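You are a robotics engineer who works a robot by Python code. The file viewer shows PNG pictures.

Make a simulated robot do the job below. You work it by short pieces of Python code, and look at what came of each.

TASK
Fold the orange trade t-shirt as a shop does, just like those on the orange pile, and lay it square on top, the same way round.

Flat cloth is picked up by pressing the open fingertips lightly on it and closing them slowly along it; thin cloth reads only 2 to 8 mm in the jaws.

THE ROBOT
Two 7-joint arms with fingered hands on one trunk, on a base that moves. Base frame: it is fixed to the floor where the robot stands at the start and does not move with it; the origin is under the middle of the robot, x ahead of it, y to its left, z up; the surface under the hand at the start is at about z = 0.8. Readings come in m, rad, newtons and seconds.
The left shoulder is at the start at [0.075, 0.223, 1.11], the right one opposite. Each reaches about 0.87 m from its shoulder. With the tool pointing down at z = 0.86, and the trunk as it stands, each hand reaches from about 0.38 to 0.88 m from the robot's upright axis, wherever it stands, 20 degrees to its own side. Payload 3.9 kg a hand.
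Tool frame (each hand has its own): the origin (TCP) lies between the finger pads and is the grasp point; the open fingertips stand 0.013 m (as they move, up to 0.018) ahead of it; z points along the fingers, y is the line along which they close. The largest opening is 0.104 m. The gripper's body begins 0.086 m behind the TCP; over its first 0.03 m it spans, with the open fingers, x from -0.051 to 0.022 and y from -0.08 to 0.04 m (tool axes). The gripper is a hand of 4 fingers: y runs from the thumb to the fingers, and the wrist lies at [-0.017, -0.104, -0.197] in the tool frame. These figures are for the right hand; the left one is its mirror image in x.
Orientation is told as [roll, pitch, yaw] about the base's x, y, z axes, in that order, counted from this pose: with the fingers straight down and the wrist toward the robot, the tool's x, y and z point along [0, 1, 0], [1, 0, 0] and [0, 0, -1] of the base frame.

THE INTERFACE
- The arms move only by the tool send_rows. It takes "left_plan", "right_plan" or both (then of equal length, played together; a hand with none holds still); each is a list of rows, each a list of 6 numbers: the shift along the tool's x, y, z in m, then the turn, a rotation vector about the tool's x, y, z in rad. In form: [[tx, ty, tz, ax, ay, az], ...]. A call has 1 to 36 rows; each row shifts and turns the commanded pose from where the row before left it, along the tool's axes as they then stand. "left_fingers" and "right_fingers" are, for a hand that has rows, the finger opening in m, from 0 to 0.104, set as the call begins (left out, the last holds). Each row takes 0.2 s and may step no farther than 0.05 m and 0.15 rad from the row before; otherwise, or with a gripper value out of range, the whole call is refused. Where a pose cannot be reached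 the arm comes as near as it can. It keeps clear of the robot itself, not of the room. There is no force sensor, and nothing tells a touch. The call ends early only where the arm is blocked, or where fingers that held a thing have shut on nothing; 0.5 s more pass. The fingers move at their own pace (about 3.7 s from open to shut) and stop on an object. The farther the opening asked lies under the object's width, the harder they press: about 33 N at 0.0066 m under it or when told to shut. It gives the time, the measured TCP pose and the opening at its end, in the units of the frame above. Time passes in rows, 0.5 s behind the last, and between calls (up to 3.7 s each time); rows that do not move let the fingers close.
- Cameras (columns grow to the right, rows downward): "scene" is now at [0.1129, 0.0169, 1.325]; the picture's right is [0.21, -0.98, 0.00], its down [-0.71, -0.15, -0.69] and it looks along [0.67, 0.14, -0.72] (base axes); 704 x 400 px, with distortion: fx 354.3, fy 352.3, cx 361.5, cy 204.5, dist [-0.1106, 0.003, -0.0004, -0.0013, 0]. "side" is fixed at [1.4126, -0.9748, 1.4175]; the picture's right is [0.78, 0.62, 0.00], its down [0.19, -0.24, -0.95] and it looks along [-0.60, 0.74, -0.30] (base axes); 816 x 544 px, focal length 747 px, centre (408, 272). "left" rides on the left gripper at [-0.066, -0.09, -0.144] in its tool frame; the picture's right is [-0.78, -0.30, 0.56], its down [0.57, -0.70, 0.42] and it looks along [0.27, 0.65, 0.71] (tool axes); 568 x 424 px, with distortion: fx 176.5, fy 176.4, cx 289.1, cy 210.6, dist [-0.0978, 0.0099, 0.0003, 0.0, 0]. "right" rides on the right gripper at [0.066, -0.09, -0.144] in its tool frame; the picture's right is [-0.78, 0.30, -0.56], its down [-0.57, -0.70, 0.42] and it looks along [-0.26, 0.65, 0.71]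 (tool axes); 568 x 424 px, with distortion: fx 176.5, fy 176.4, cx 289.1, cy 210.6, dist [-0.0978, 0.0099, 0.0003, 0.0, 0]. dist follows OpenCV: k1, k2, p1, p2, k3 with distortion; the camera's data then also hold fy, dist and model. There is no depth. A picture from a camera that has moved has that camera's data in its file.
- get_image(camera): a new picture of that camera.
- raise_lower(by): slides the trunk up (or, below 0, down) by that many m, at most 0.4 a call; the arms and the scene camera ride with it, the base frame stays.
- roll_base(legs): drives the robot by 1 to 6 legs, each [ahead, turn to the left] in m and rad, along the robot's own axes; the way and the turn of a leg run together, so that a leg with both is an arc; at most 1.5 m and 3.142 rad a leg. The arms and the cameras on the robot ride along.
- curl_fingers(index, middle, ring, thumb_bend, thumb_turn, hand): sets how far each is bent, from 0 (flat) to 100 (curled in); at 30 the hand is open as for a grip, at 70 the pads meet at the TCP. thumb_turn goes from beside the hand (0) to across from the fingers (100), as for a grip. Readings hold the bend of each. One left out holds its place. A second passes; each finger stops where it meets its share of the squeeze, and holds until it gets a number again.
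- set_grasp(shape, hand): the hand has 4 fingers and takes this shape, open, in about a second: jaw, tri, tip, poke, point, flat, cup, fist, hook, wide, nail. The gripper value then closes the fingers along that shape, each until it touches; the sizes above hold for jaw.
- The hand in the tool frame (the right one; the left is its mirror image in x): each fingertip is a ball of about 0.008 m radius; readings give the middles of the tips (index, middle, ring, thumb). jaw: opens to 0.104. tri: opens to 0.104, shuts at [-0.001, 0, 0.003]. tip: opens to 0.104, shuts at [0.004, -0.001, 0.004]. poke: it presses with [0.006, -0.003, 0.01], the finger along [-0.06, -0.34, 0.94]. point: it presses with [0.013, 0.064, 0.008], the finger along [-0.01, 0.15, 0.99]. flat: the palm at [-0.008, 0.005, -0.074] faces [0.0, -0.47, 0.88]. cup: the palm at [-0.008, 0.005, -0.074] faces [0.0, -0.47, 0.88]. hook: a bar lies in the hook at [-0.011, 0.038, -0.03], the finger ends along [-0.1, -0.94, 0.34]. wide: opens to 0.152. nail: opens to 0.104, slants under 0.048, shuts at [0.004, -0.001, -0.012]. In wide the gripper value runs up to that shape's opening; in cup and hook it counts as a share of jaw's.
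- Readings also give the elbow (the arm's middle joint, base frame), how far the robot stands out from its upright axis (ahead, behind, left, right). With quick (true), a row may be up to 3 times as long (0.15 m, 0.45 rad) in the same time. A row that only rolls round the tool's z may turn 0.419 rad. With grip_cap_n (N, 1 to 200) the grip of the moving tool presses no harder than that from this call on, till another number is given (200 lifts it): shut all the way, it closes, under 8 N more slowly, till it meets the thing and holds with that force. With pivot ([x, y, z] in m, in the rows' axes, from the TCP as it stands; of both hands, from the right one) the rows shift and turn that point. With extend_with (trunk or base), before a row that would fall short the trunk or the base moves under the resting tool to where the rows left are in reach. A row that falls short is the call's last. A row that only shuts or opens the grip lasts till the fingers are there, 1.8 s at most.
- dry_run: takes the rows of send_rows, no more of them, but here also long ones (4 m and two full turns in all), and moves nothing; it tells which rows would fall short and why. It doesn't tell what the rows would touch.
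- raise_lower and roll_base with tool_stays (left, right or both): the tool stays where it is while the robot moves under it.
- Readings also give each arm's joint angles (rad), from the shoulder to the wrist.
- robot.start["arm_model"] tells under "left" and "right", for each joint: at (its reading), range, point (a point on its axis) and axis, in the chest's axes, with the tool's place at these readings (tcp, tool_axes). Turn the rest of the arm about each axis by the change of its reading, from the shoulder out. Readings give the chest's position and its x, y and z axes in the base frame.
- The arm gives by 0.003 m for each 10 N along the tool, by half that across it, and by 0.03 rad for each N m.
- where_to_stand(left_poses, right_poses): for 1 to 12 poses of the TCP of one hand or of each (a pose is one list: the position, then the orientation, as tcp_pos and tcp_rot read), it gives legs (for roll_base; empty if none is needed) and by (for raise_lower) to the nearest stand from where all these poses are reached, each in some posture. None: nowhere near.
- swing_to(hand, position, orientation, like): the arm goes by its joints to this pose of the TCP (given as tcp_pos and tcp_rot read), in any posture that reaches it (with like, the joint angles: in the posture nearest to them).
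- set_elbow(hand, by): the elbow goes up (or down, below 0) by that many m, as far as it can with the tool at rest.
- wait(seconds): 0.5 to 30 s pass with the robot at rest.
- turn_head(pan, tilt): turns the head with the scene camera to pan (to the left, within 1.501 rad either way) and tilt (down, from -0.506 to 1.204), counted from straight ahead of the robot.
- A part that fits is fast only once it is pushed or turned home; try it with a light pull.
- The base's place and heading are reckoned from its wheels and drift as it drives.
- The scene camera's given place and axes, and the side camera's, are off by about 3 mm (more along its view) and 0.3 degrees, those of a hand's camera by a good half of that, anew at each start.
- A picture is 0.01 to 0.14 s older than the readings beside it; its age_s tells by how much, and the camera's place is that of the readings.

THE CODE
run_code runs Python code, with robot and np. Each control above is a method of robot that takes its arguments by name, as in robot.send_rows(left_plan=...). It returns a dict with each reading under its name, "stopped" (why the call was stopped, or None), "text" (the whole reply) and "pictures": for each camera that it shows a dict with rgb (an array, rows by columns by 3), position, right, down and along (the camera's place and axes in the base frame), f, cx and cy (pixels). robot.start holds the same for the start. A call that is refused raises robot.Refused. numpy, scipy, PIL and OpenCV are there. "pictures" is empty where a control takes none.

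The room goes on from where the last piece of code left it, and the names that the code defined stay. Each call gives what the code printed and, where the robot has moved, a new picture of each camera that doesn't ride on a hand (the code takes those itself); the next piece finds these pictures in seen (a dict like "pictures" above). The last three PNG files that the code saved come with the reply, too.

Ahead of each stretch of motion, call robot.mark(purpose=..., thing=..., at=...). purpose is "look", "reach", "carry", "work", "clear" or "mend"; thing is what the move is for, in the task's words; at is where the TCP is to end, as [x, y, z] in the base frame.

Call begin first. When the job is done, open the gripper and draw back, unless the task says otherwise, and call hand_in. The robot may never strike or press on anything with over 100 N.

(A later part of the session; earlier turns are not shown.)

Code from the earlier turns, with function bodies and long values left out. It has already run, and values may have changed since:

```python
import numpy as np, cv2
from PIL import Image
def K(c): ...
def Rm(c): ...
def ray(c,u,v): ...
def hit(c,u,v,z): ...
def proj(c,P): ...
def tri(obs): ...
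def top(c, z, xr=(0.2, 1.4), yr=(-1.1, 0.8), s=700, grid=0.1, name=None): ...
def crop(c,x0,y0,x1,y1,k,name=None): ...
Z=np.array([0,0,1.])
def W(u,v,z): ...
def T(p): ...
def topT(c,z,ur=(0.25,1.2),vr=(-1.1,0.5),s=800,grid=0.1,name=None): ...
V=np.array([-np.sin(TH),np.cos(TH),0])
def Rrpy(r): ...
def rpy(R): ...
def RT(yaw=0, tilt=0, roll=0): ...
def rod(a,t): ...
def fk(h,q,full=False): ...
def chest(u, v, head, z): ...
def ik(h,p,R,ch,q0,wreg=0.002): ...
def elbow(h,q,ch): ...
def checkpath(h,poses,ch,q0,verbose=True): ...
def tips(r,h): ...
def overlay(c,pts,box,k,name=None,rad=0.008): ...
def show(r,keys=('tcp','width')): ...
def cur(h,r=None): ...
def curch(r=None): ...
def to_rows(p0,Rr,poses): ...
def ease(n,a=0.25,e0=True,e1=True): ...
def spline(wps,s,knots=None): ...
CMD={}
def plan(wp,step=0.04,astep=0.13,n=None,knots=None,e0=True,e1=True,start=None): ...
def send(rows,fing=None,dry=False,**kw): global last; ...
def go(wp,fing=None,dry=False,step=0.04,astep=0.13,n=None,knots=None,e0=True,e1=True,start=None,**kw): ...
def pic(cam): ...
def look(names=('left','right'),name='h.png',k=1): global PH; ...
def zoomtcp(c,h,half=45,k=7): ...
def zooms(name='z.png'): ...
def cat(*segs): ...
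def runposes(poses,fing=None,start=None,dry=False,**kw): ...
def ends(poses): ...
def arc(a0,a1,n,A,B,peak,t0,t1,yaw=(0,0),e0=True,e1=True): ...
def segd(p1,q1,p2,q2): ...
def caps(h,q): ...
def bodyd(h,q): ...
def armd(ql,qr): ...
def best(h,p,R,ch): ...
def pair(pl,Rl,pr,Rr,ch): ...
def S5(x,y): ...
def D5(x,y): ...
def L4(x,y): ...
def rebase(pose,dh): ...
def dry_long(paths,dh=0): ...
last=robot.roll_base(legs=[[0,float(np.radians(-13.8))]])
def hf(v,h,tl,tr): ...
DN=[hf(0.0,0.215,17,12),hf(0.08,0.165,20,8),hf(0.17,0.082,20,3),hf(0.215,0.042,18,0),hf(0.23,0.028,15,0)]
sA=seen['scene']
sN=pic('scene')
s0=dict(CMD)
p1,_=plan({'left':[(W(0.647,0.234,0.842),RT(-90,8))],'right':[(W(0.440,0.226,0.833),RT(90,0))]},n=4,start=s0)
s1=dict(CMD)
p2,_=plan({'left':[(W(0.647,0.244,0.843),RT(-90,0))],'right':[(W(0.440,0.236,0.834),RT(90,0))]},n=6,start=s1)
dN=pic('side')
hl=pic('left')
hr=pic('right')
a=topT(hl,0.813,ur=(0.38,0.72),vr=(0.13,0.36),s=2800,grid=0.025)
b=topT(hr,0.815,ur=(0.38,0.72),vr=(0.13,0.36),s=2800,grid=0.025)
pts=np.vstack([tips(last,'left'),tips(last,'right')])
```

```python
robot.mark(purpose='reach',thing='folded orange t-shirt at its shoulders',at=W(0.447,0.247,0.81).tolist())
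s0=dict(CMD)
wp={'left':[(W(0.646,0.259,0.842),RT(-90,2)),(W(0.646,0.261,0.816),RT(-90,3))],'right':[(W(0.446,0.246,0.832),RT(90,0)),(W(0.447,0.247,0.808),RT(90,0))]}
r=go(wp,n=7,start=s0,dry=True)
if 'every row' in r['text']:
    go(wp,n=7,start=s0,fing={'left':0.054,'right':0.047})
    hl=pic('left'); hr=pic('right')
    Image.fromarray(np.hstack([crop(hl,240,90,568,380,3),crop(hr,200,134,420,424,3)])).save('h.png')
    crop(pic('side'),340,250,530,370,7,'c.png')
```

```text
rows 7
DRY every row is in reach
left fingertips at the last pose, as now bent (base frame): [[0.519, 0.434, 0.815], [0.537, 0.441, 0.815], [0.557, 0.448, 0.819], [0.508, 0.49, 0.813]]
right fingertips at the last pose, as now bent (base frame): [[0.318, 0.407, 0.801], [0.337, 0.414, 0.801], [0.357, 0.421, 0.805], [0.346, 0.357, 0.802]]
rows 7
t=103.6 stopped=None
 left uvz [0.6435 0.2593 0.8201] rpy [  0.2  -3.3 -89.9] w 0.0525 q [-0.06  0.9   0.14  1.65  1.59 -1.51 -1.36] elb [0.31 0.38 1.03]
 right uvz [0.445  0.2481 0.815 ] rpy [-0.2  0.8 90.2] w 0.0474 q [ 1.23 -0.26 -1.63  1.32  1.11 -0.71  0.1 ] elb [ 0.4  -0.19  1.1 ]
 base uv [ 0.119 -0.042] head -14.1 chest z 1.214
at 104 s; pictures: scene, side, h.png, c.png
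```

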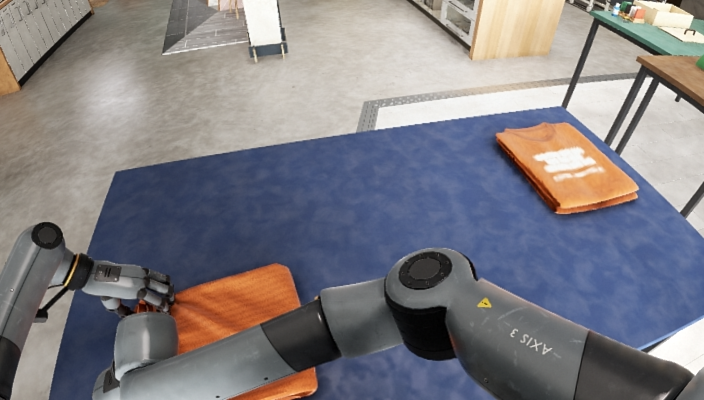

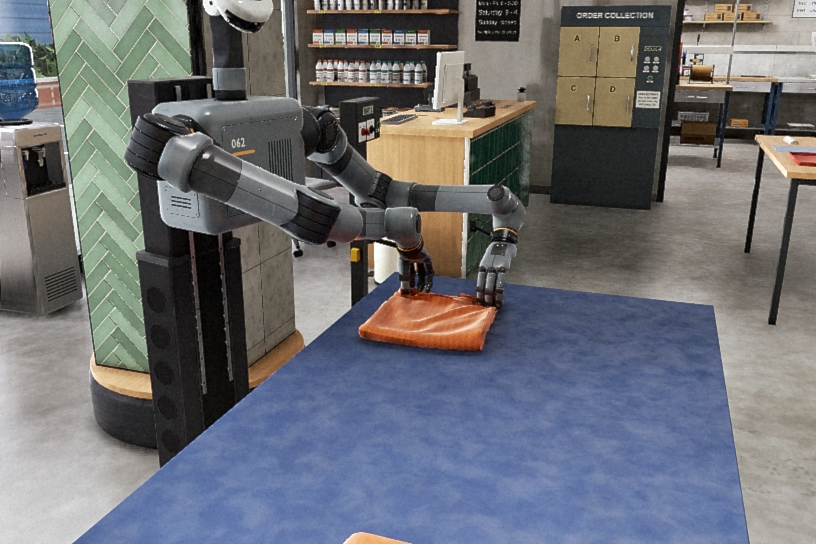

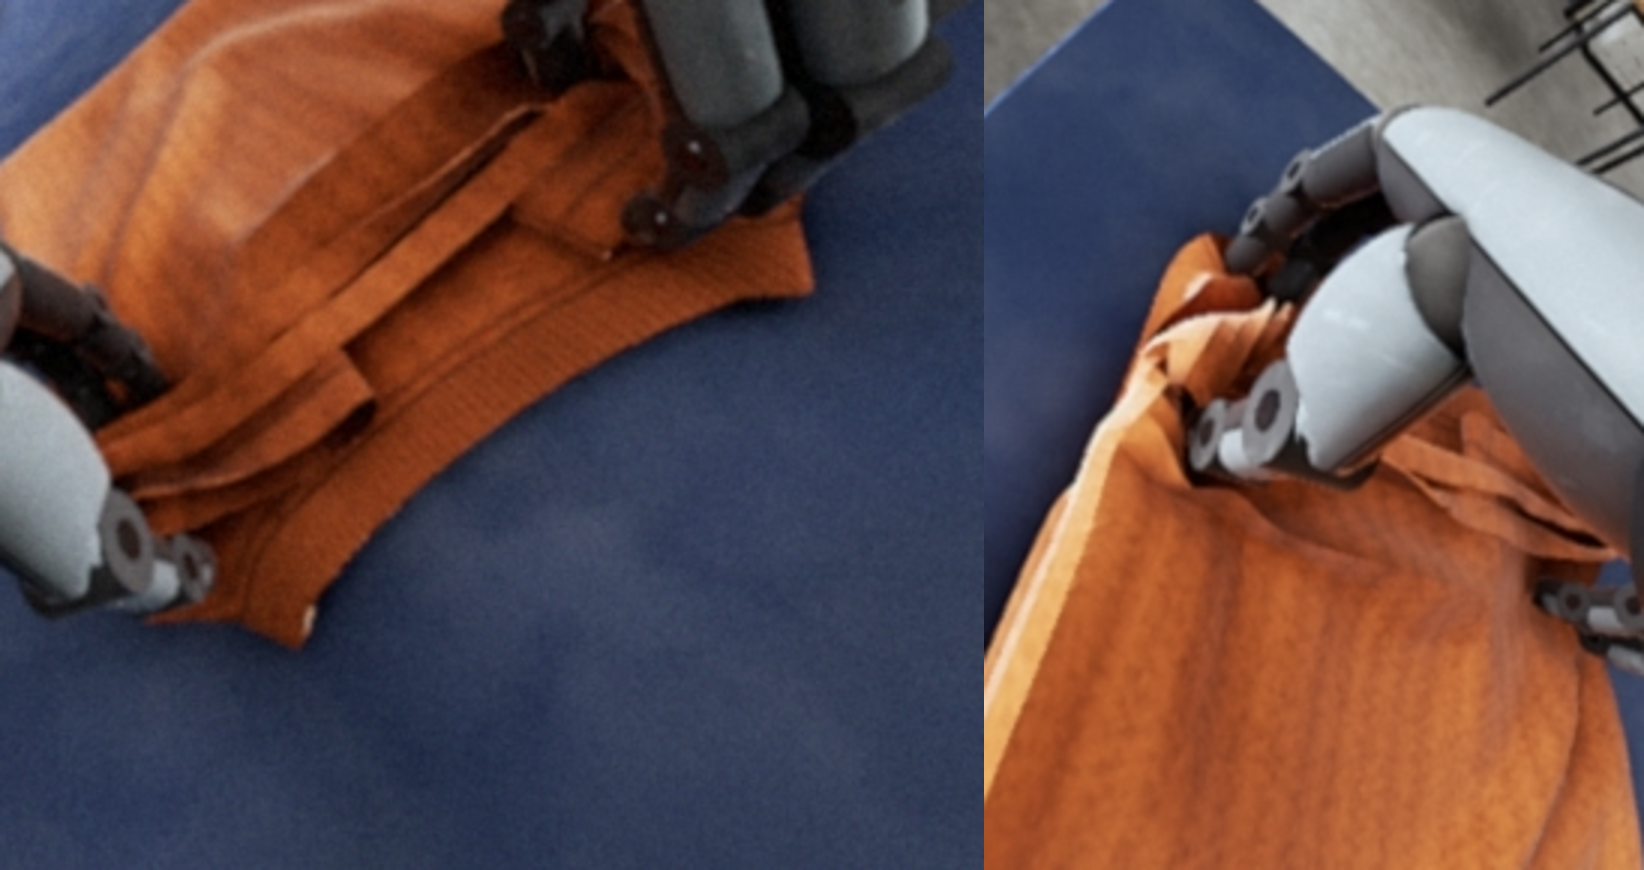

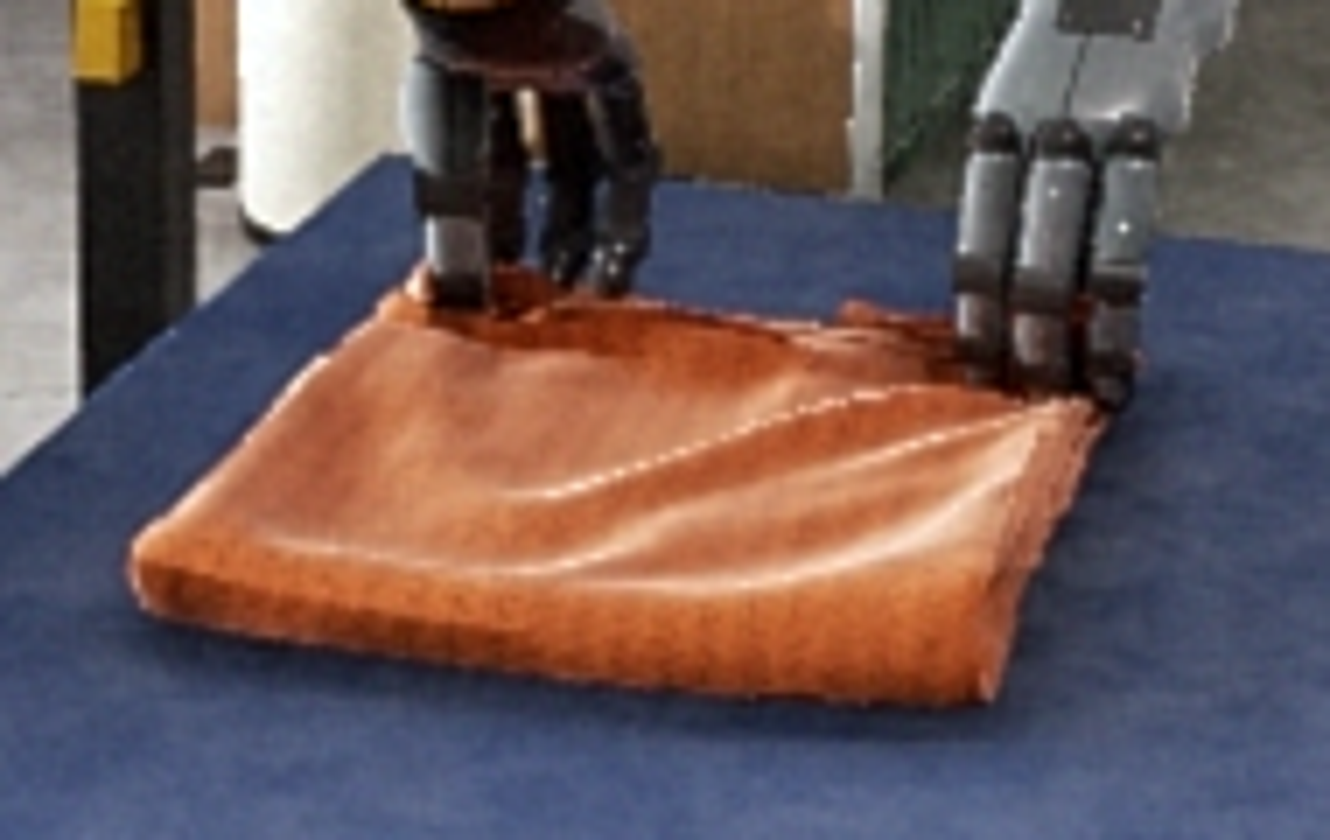

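```python
s0=dict(CMD)
poses={'left':[(s0['left'][0]-V*0.024*min(1,(i+1)/9),s0['left'][1]) for i in range(12)],
       'right':[(s0['right'][0]-V*0.021*min(1,(i+1)/8)+Z*0.003,s0['right'][1]) for i in range(12)]}
runposes(poses,fing={'left':0.0,'right':0.0},start=s0)
hl=pic('left'); hr=pic('right')
Image.fromarray(np.hstack([crop(hl,240,90,568,380,3),crop(hr,200,134,420,424,3)])).save('h.png')
crop(pic('side'),340,250,530,370,7,'c.png');
```

```text
rows 12 max 0.004 0.0
t=106.7 stopped=None
 left uvz [0.6435 0.2352 0.822 ] rpy [  0.2  -3.1 -89.9] w 0.0000 q [-0.06  0.88  0.11  1.7   1.56 -1.49 -1.3 ] elb [0.31 0.37 1.03]
 right uvz [0.4448 0.2283 0.8159] rpy [-0.3 -0.1 90.3] w 0.0000 q [ 1.22 -0.17 -1.63  1.43  1.06 -0.7   0.13] elb [ 0.4  -0.21  1.09]
 base uv [ 0.119 -0.042] head -14.1 chest z 1.214
at 107 s; pictures: scene, side, h.png, c.png
```

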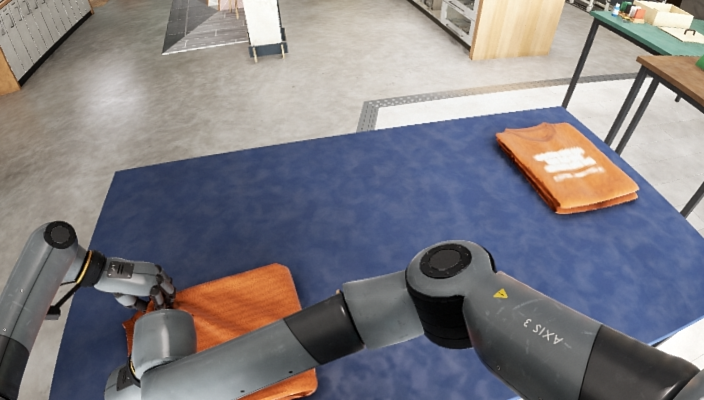

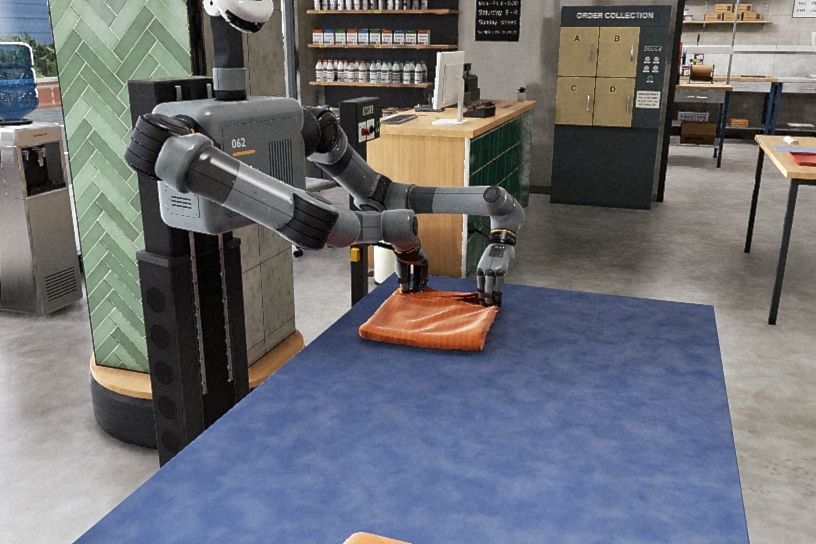

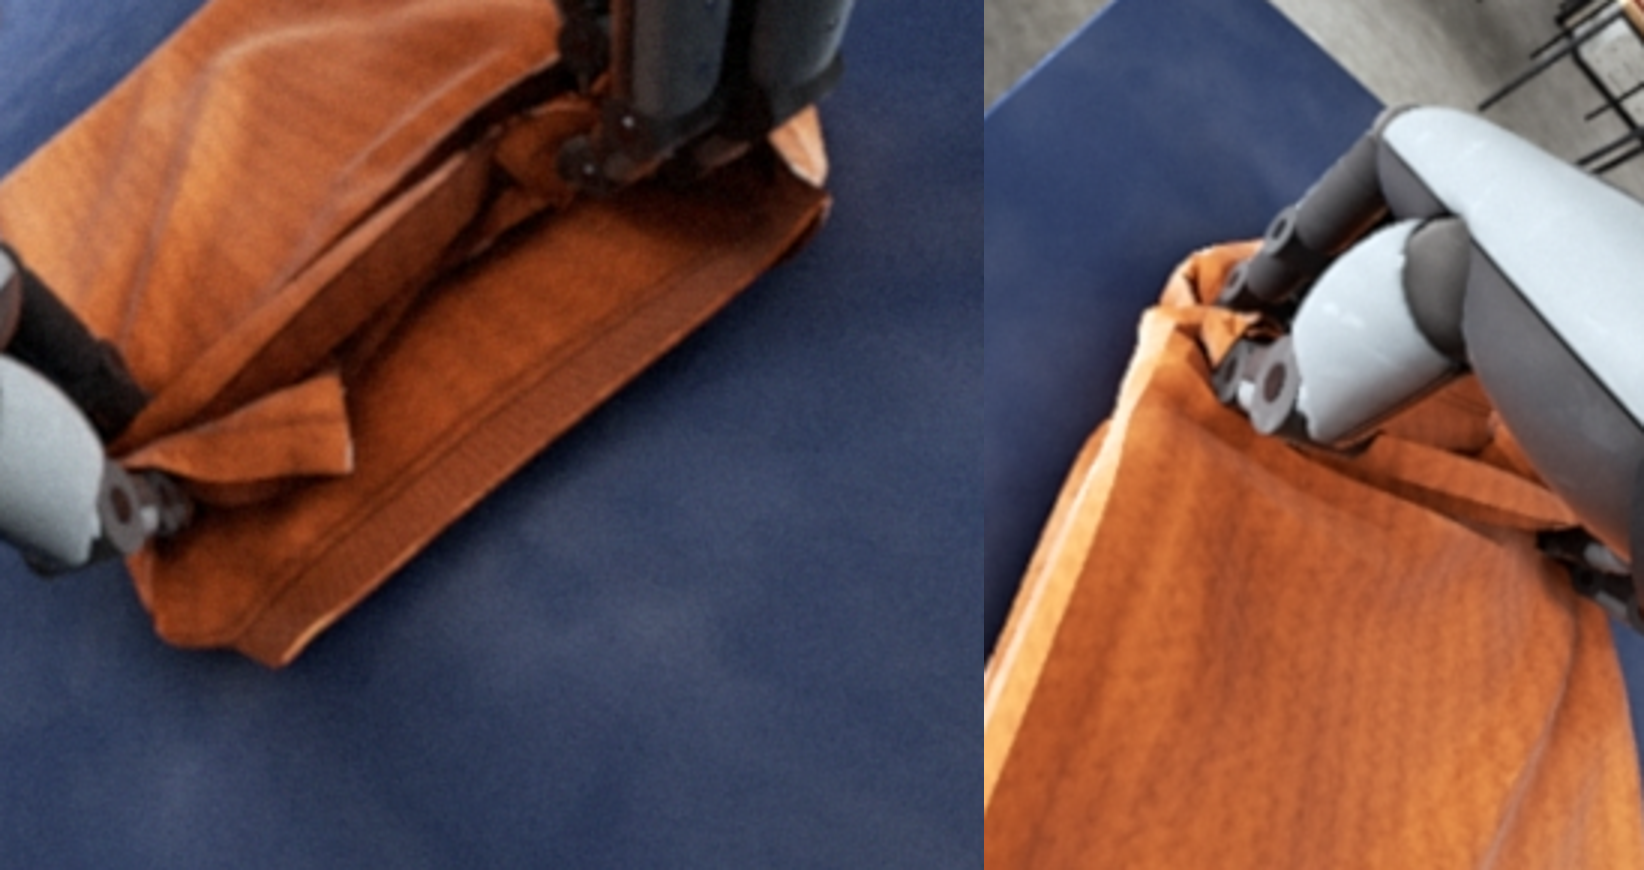

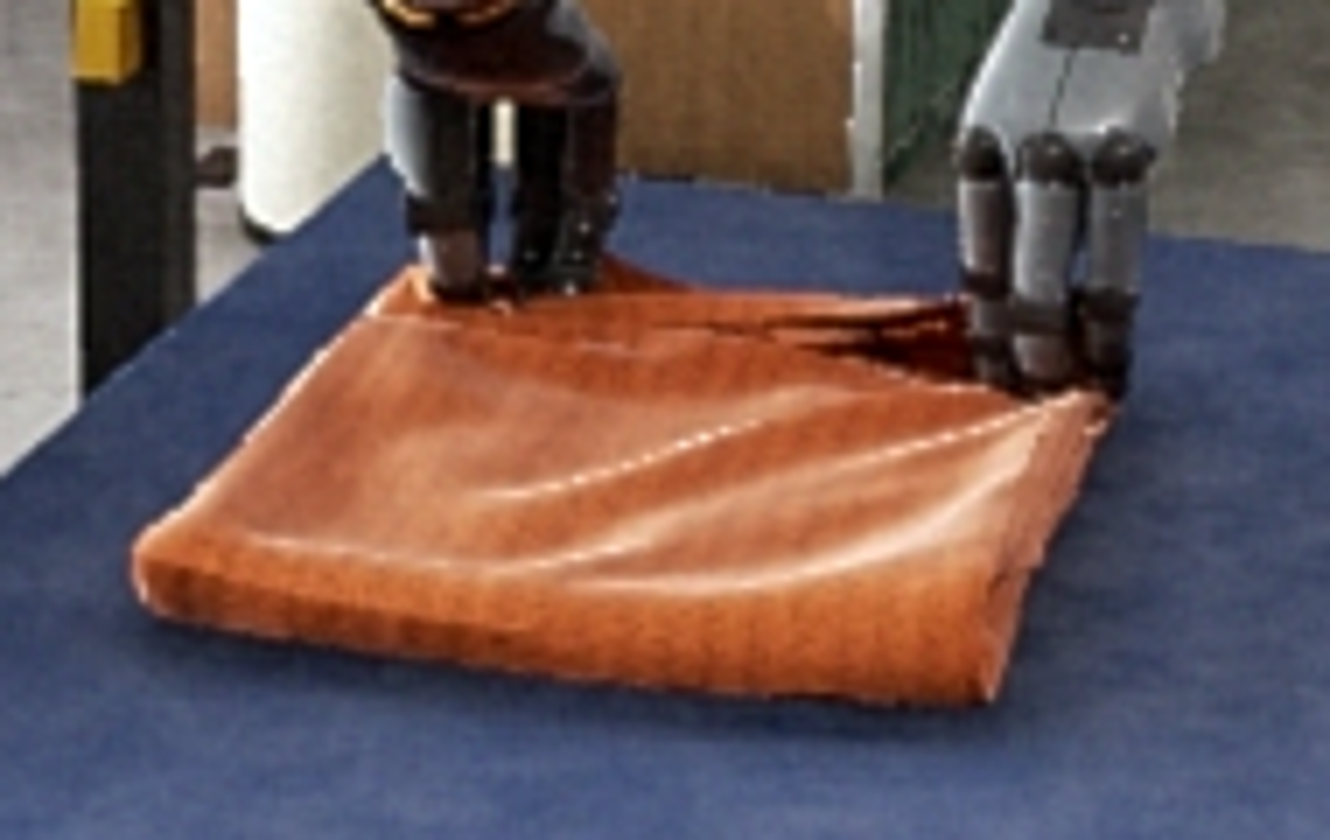

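```python
a=topT(hl,0.813,ur=(0.38,0.72),vr=(0.13,0.36),s=2800,grid=0.025)
robot.mark(purpose='carry',thing='folded orange t-shirt to the orange pile',at=W(1.0,-0.92,0.86).tolist())
go({'left':[(W(0.646,0.222,0.872),RT(-90,6))],'right':[(W(0.446,0.212,0.864),RT(90,0))]},n=6,start=dict(CMD))
hl=pic('left'); hr=pic('right')
Image.fromarray(np.hstack([crop(hl,240,90,568,380,3),crop(hr,200,134,420,424,3)])).save('h.png')
crop(pic('side'),340,230,530,370,7,'c.png'); Image.fromarray(a).save('b.png')
```

```text
rows 6
t=109.0 stopped=None
 left uvz [0.6439 0.2214 0.8739] rpy [  0.   -5.9 -89.8] w 0.0000 q [-0.07  0.91  0.19  1.8   1.64 -1.54 -1.2 ] elb [0.31 0.38 1.03]
 right uvz [0.4458 0.2133 0.862 ] rpy [-0.1  0.1 90.1] w 0.0000 q [ 1.35 -0.07 -1.6   1.6   1.11 -0.72  0.22] elb [ 0.43 -0.23  1.13]
 base uv [ 0.119 -0.042] head -14.1 chest z 1.214
at 109 s; pictures: scene, side, h.png, c.png, b.png
```

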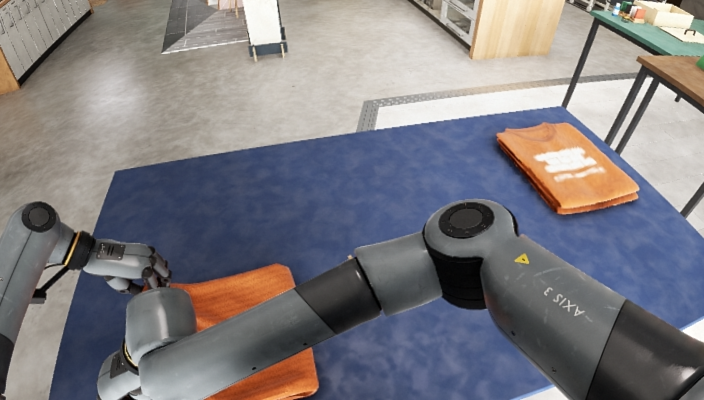

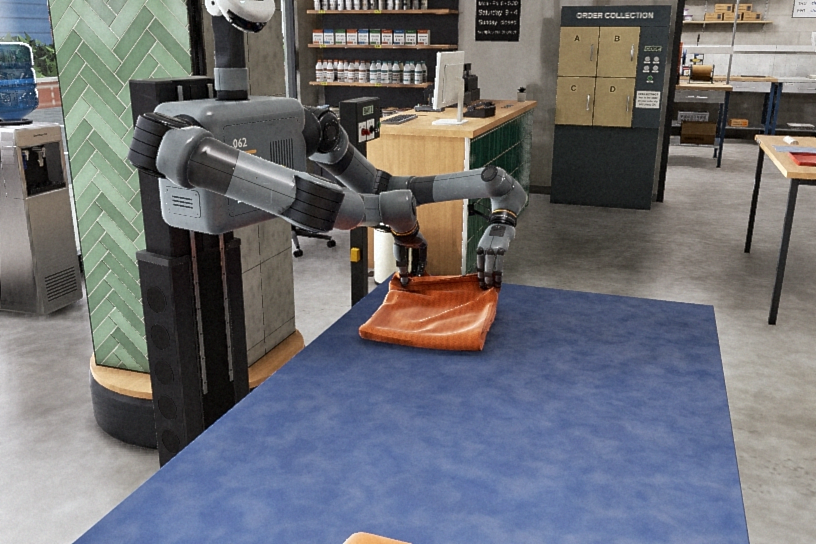

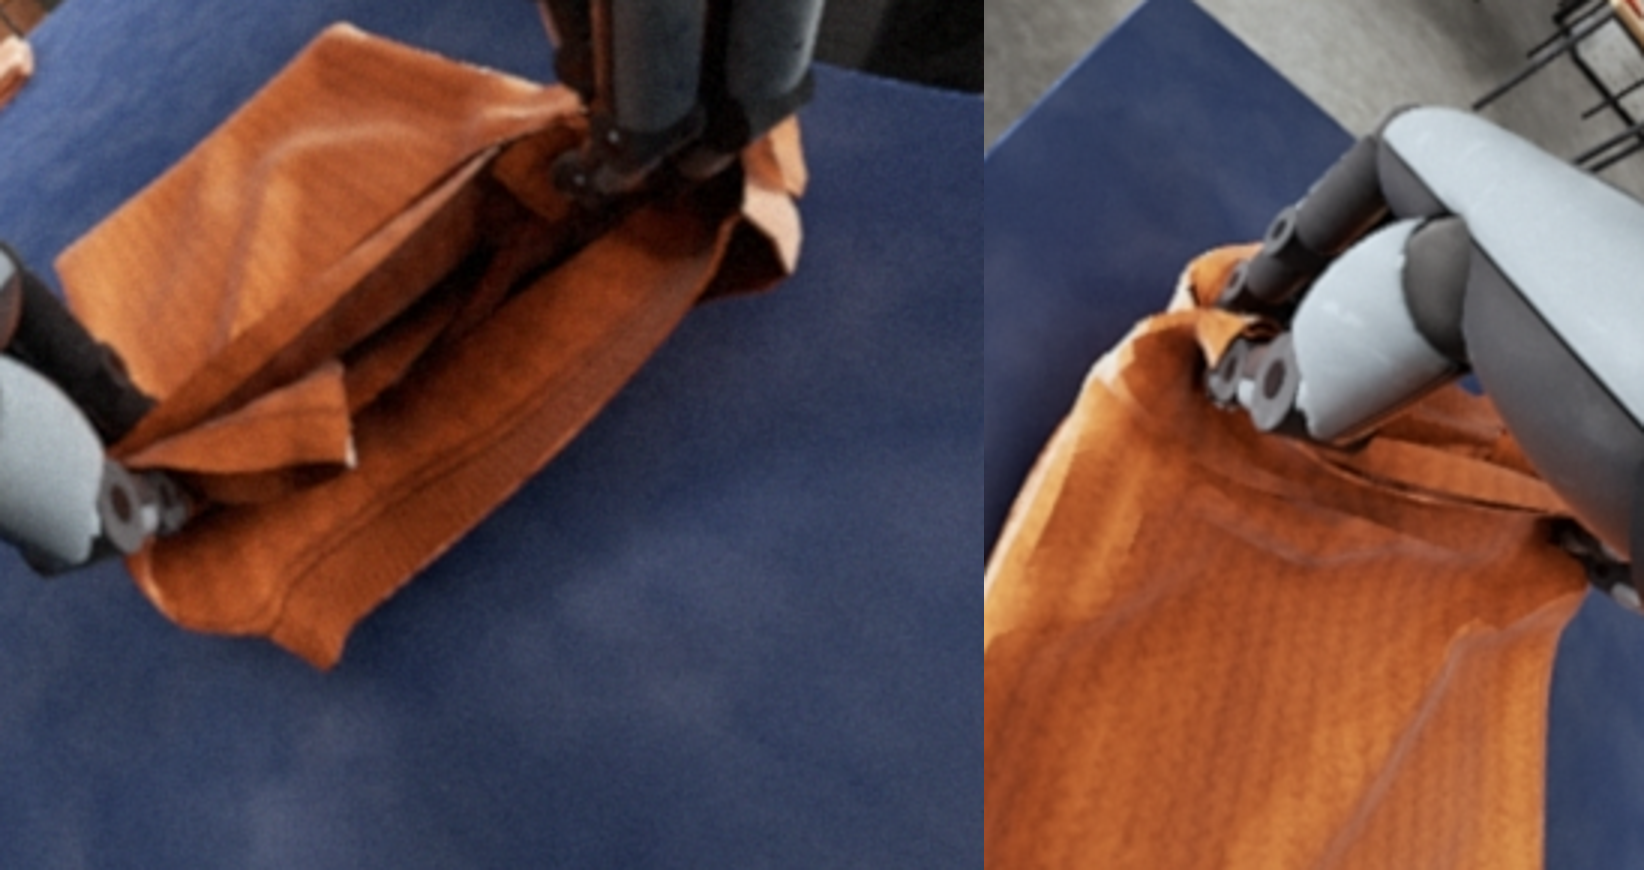

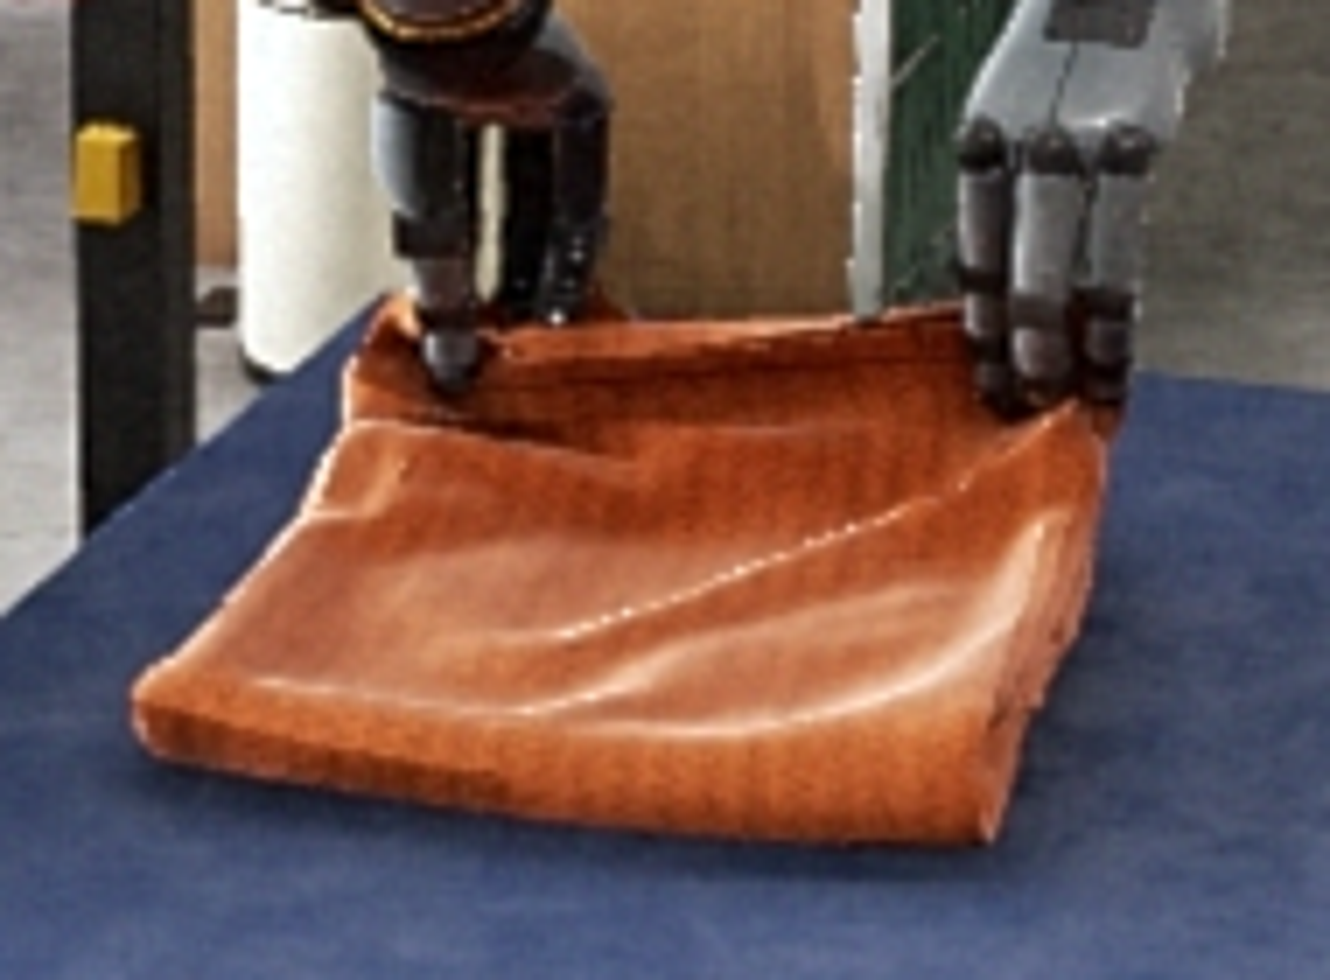

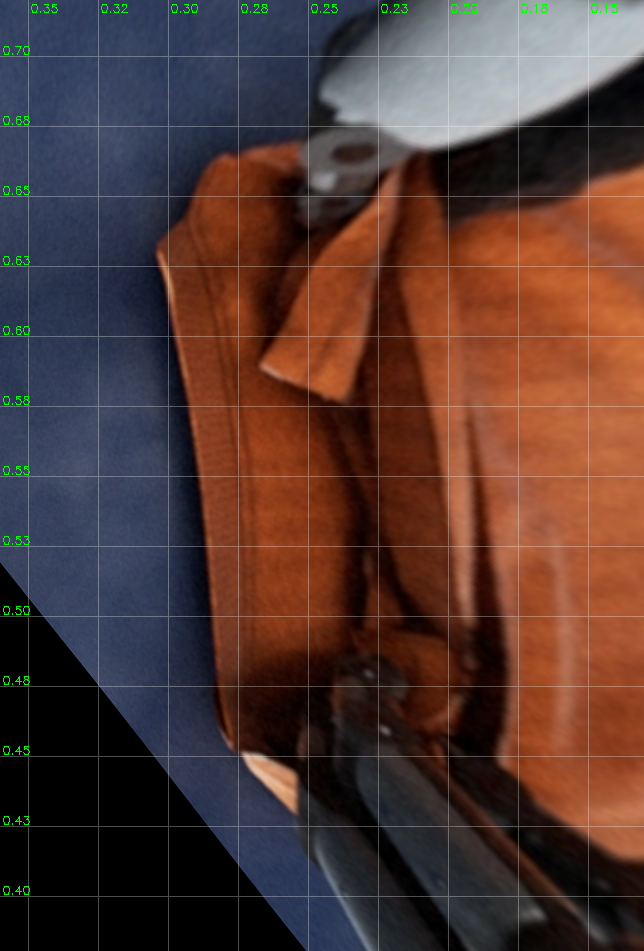

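```python
wp={'left':[(W(0.648,0.125,0.972),RT(-90,10)),(W(0.652,0.02,1.05),RT(-90,10))],'right':[(W(0.448,0.117,0.963),RT(90,7)),(W(0.452,0.012,1.04),RT(90,12))]}
r=go(wp,step=0.028,start=dict(CMD),dry=True)
if 'every row' in r['text']:
    go(wp,step=0.028,start=dict(CMD))
    crop(pic('side'),300,130,560,400,4,'c.png'); look()
```

```text
rows 13
DRY every row is in reach
left fingertips at the last pose, as now bent (base frame): [[0.6, 0.231, 1.048], [0.618, 0.236, 1.048], [0.634, 0.247, 1.051], [0.601, 0.252, 1.046]]
right fingertips at the last pose, as now bent (base frame): [[0.412, 0.169, 1.035], [0.429, 0.175, 1.035], [0.448, 0.175, 1.039], [0.427, 0.153, 1.033]]
rows 13
t=112.2 stopped=None
 left uvz [0.6498 0.0187 1.051 ] rpy [  0.  -10.  -89.7] w 0.0000 q [ 0.37  0.91 -0.02  2.1   1.66 -1.49 -0.54] elb [0.41 0.34 1.06]
 right uvz [0.4519 0.0135 1.0388] rpy [  0.2 -11.6  89.9] w 0.0000 q [ 1.37  0.84 -1.27  2.37  1.54 -0.69 -0.02] elb [ 0.37 -0.47  1.22]
 base uv [ 0.119 -0.042] head -14.1 chest z 1.214
at 112 s; pictures: scene, side, c.png, h.png
```

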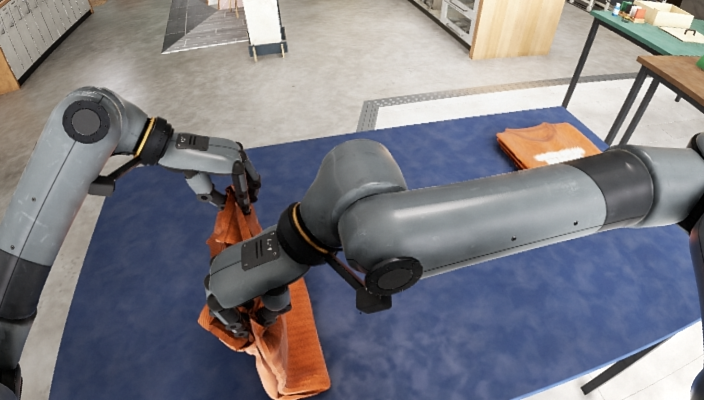

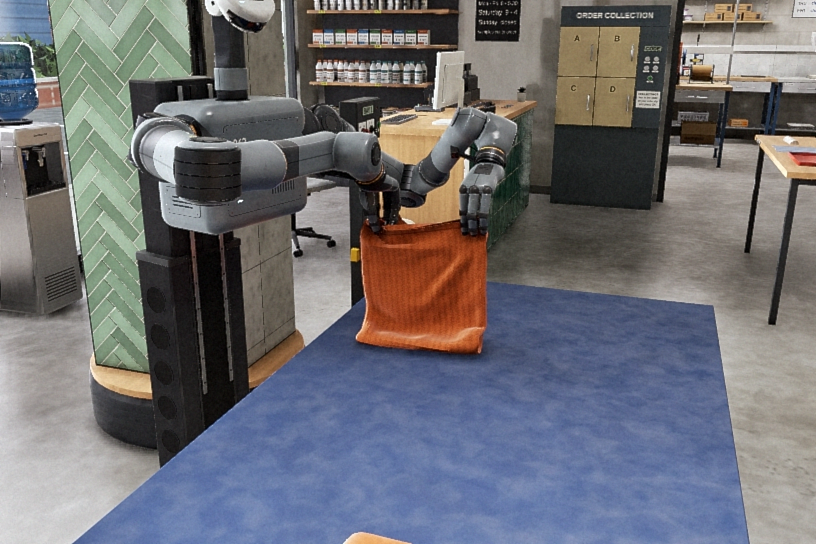

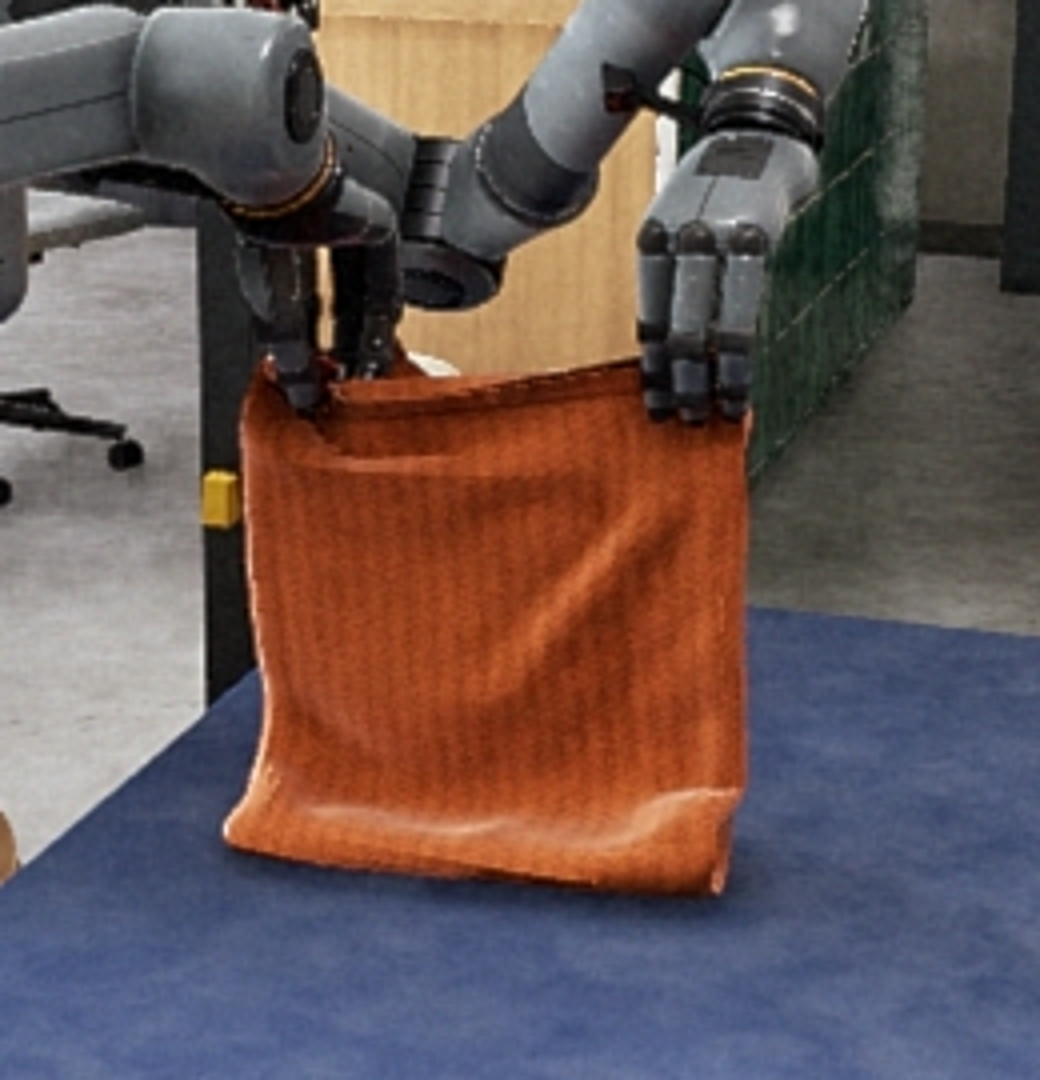

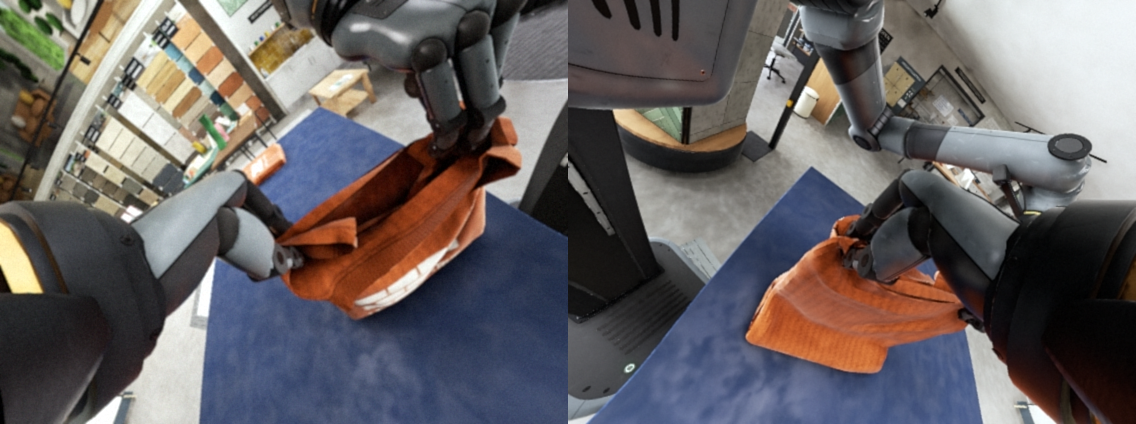

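```python
last=robot.raise_lower(by=0.125); show(last)
dN=pic('side'); sN=pic('scene')
crop(dN,300,80,560,380,4,'c.png'); look()
print(last['text'])
```

```text
t=114.6 stopped=None
 left uvz [0.6504 0.0184 1.1751] rpy [ -0.  -10.1 -89.7] w 0.0000 q [ 0.37  0.92 -0.02  2.1   1.66 -1.48 -0.54] elb [0.41 0.34 1.19]
 right uvz [0.4519 0.0136 1.163 ] rpy [  0.3 -11.6  89.9] w 0.0000 q [ 1.38  0.84 -1.28  2.37  1.54 -0.68 -0.02] elb [ 0.37 -0.47  1.35]
 base uv [ 0.119 -0.042] head -14.1 chest z 1.338
time_s: 114.6
left_tcp_pos: [0.6057, 0.2376, 1.1751]
left_tcp_rot: [0.0, -0.176, -1.22]
left_width: 0.0
left_shape: jaw
left_bend: [69.0, 71.0, 71.0, 66.0, 100.0]
left_fingertips: [[-0.007, 0.0036, 0.004], [0.0112, 0.0046, 0.0033], [0.0301, 0.0011, -0.0003], [0.001, -0.0142, 0.0028]]
left_joint angles: [0.374, 0.915, -0.021, 2.103, 1.658, -1.485, -0.538]
left_elbow: [0.2729, 0.46, 1.1853]
right_tcp_pos: [0.4206, 0.1659, 1.163]
right_tcp_rot: [0.005, -0.203, 1.914]
right_width: 0.0
right_shape: jaw
right_bend: [68.0, 70.0, 72.0, 65.0, 100.0]
right_fingertips: [[0.0071, 0.0048, 0.0043], [-0.0112, 0.0046, 0.0064], [-0.0292, -0.0004, -0.0001], [-0.002, -0.0148, 0.0029]]
right_joint angles: [1.377, 0.841, -1.278, 2.372, 1.543, -0.682, -0.021]
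right_elbow: [0.5099, -0.3131, 1.3469]
trunk travel left (down, up): [-0.787, 0.153]
robot x, y, heading: [0.1259, 0.0007, 0.1]
stands out: [0.55, 0.24, 0.52, 0.41]
chest position: [0.1271, -0.0004, 1.3384]
chest axes: [[0.9949, 0.1004, -0.0003], [-0.1004, 0.9949, 0.0002], [0.0003, -0.0002, 1.0]]
head pan, tilt: [0.0, 0.798]
at 115 s; pictures: scene, side, c.png, h.png
```

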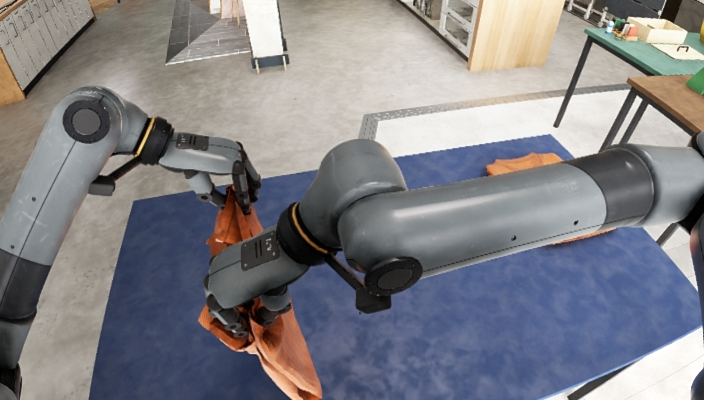

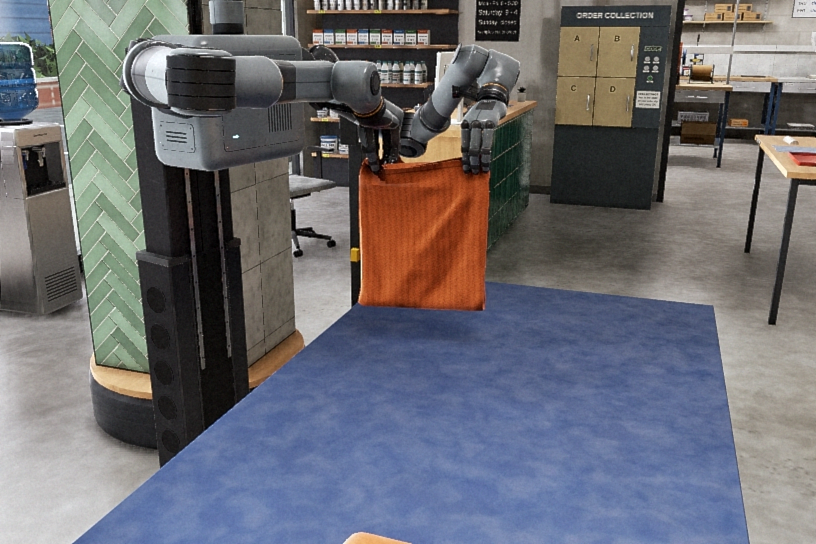

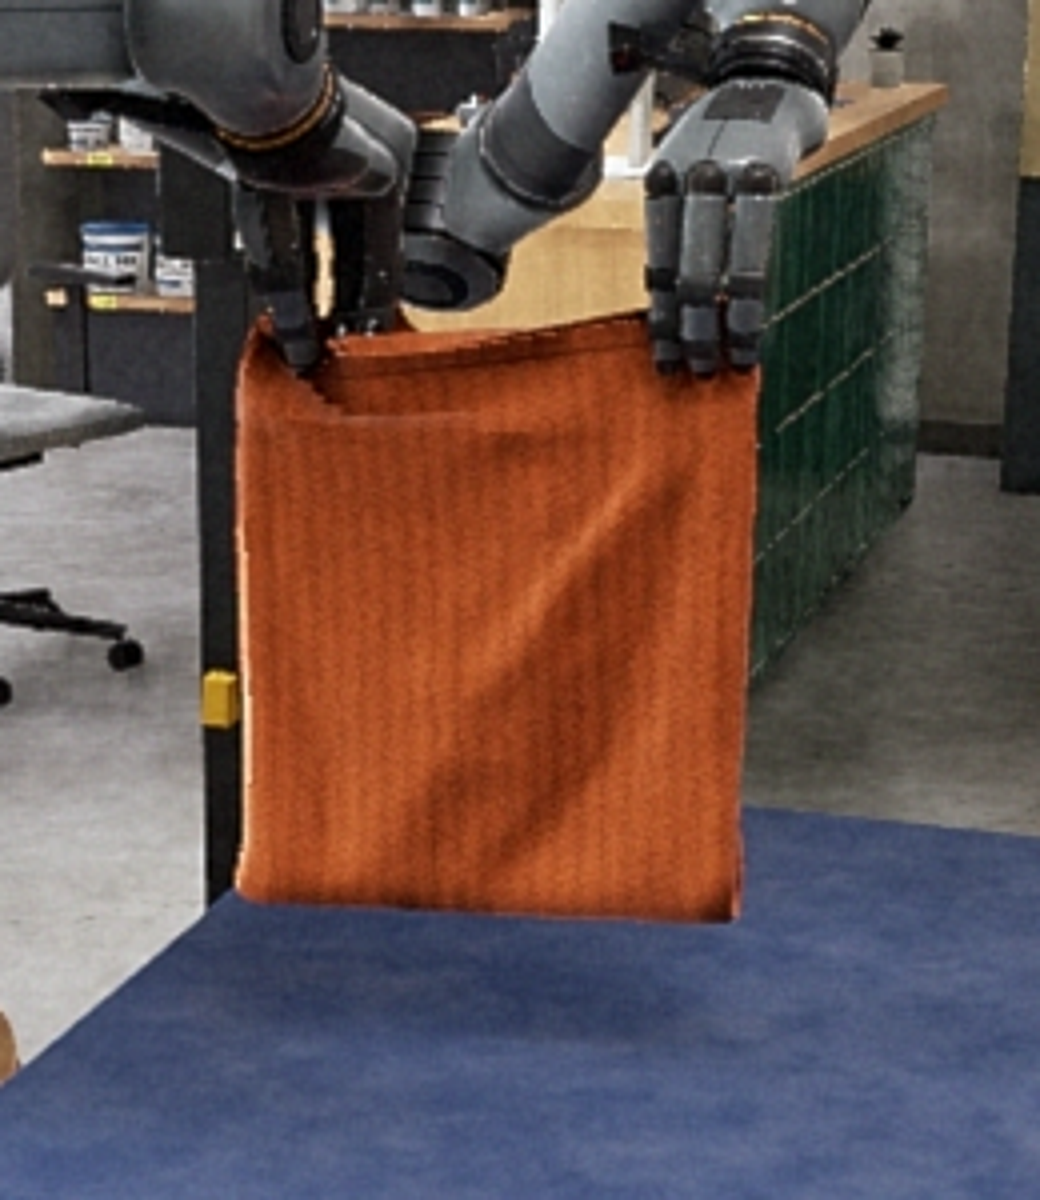

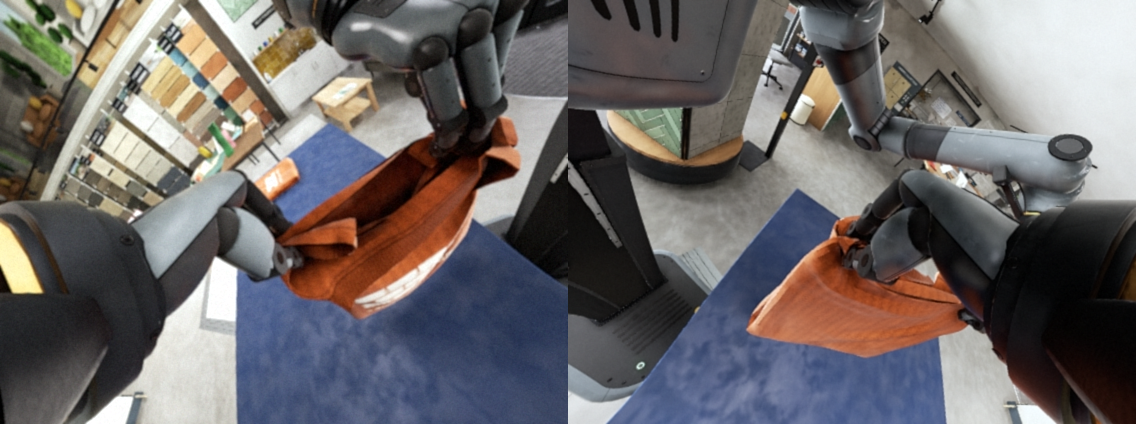

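```python
hr=PH['right']; hl=PH['left']
for nm,obs in dict(near=[(dN,360,304.5),(hr,179.5,332)],far=[(dN,484,310),(hr,299,357)]).items():
    P,e=tri(obs); print(nm,np.round(T(P),3),e)
for nm,px in dict(nb=(359,304),fb=(484.5,310),nt=(359.5,168),ft=(490,173)).items():
    r_=ray(dN,*px); t=(0.01-dN['position']@V)/(r_@V); print(nm,np.round(T(dN['position']+t*r_),3))
last=robot.roll_base(legs=[[0,float(np.radians(-80.9))],[1.0,0]]); show(last)
look()
```

```text
near [ 0.433 -0.045  0.883] [array([0.1, 0. ]), array([-0.1,  0. ])]
far [ 0.692 -0.011  0.893] [array([ 2. , -1.6]), array([-2.1,  0.6])]
nb [0.407 0.01  0.862]
fb [0.685 0.01  0.881]
nt [0.415 0.01  1.158]
ft [0.686 0.01  1.163]
t=123.8 stopped=None
 left uvz [ 0.2449 -1.5447  1.1752] rpy [-1.000e-01 -9.800e+00 -1.679e+02] w 0.0000 q [ 0.35  0.92  0.02  2.08  1.69 -1.5  -0.58] elb [ 0.52 -1.24  1.19]
 right uvz [ 0.1985 -1.3523  1.1632] rpy [  0.3 -11.6  12. ] w 0.0000 q [ 1.4   0.78 -1.29  2.33  1.52 -0.7   0.02] elb [-0.27 -1.38  1.35]
 base uv [ 0.075 -1.035] head -92.0 chest z 1.336
at 125 s; pictures: scene, side, h.png
```

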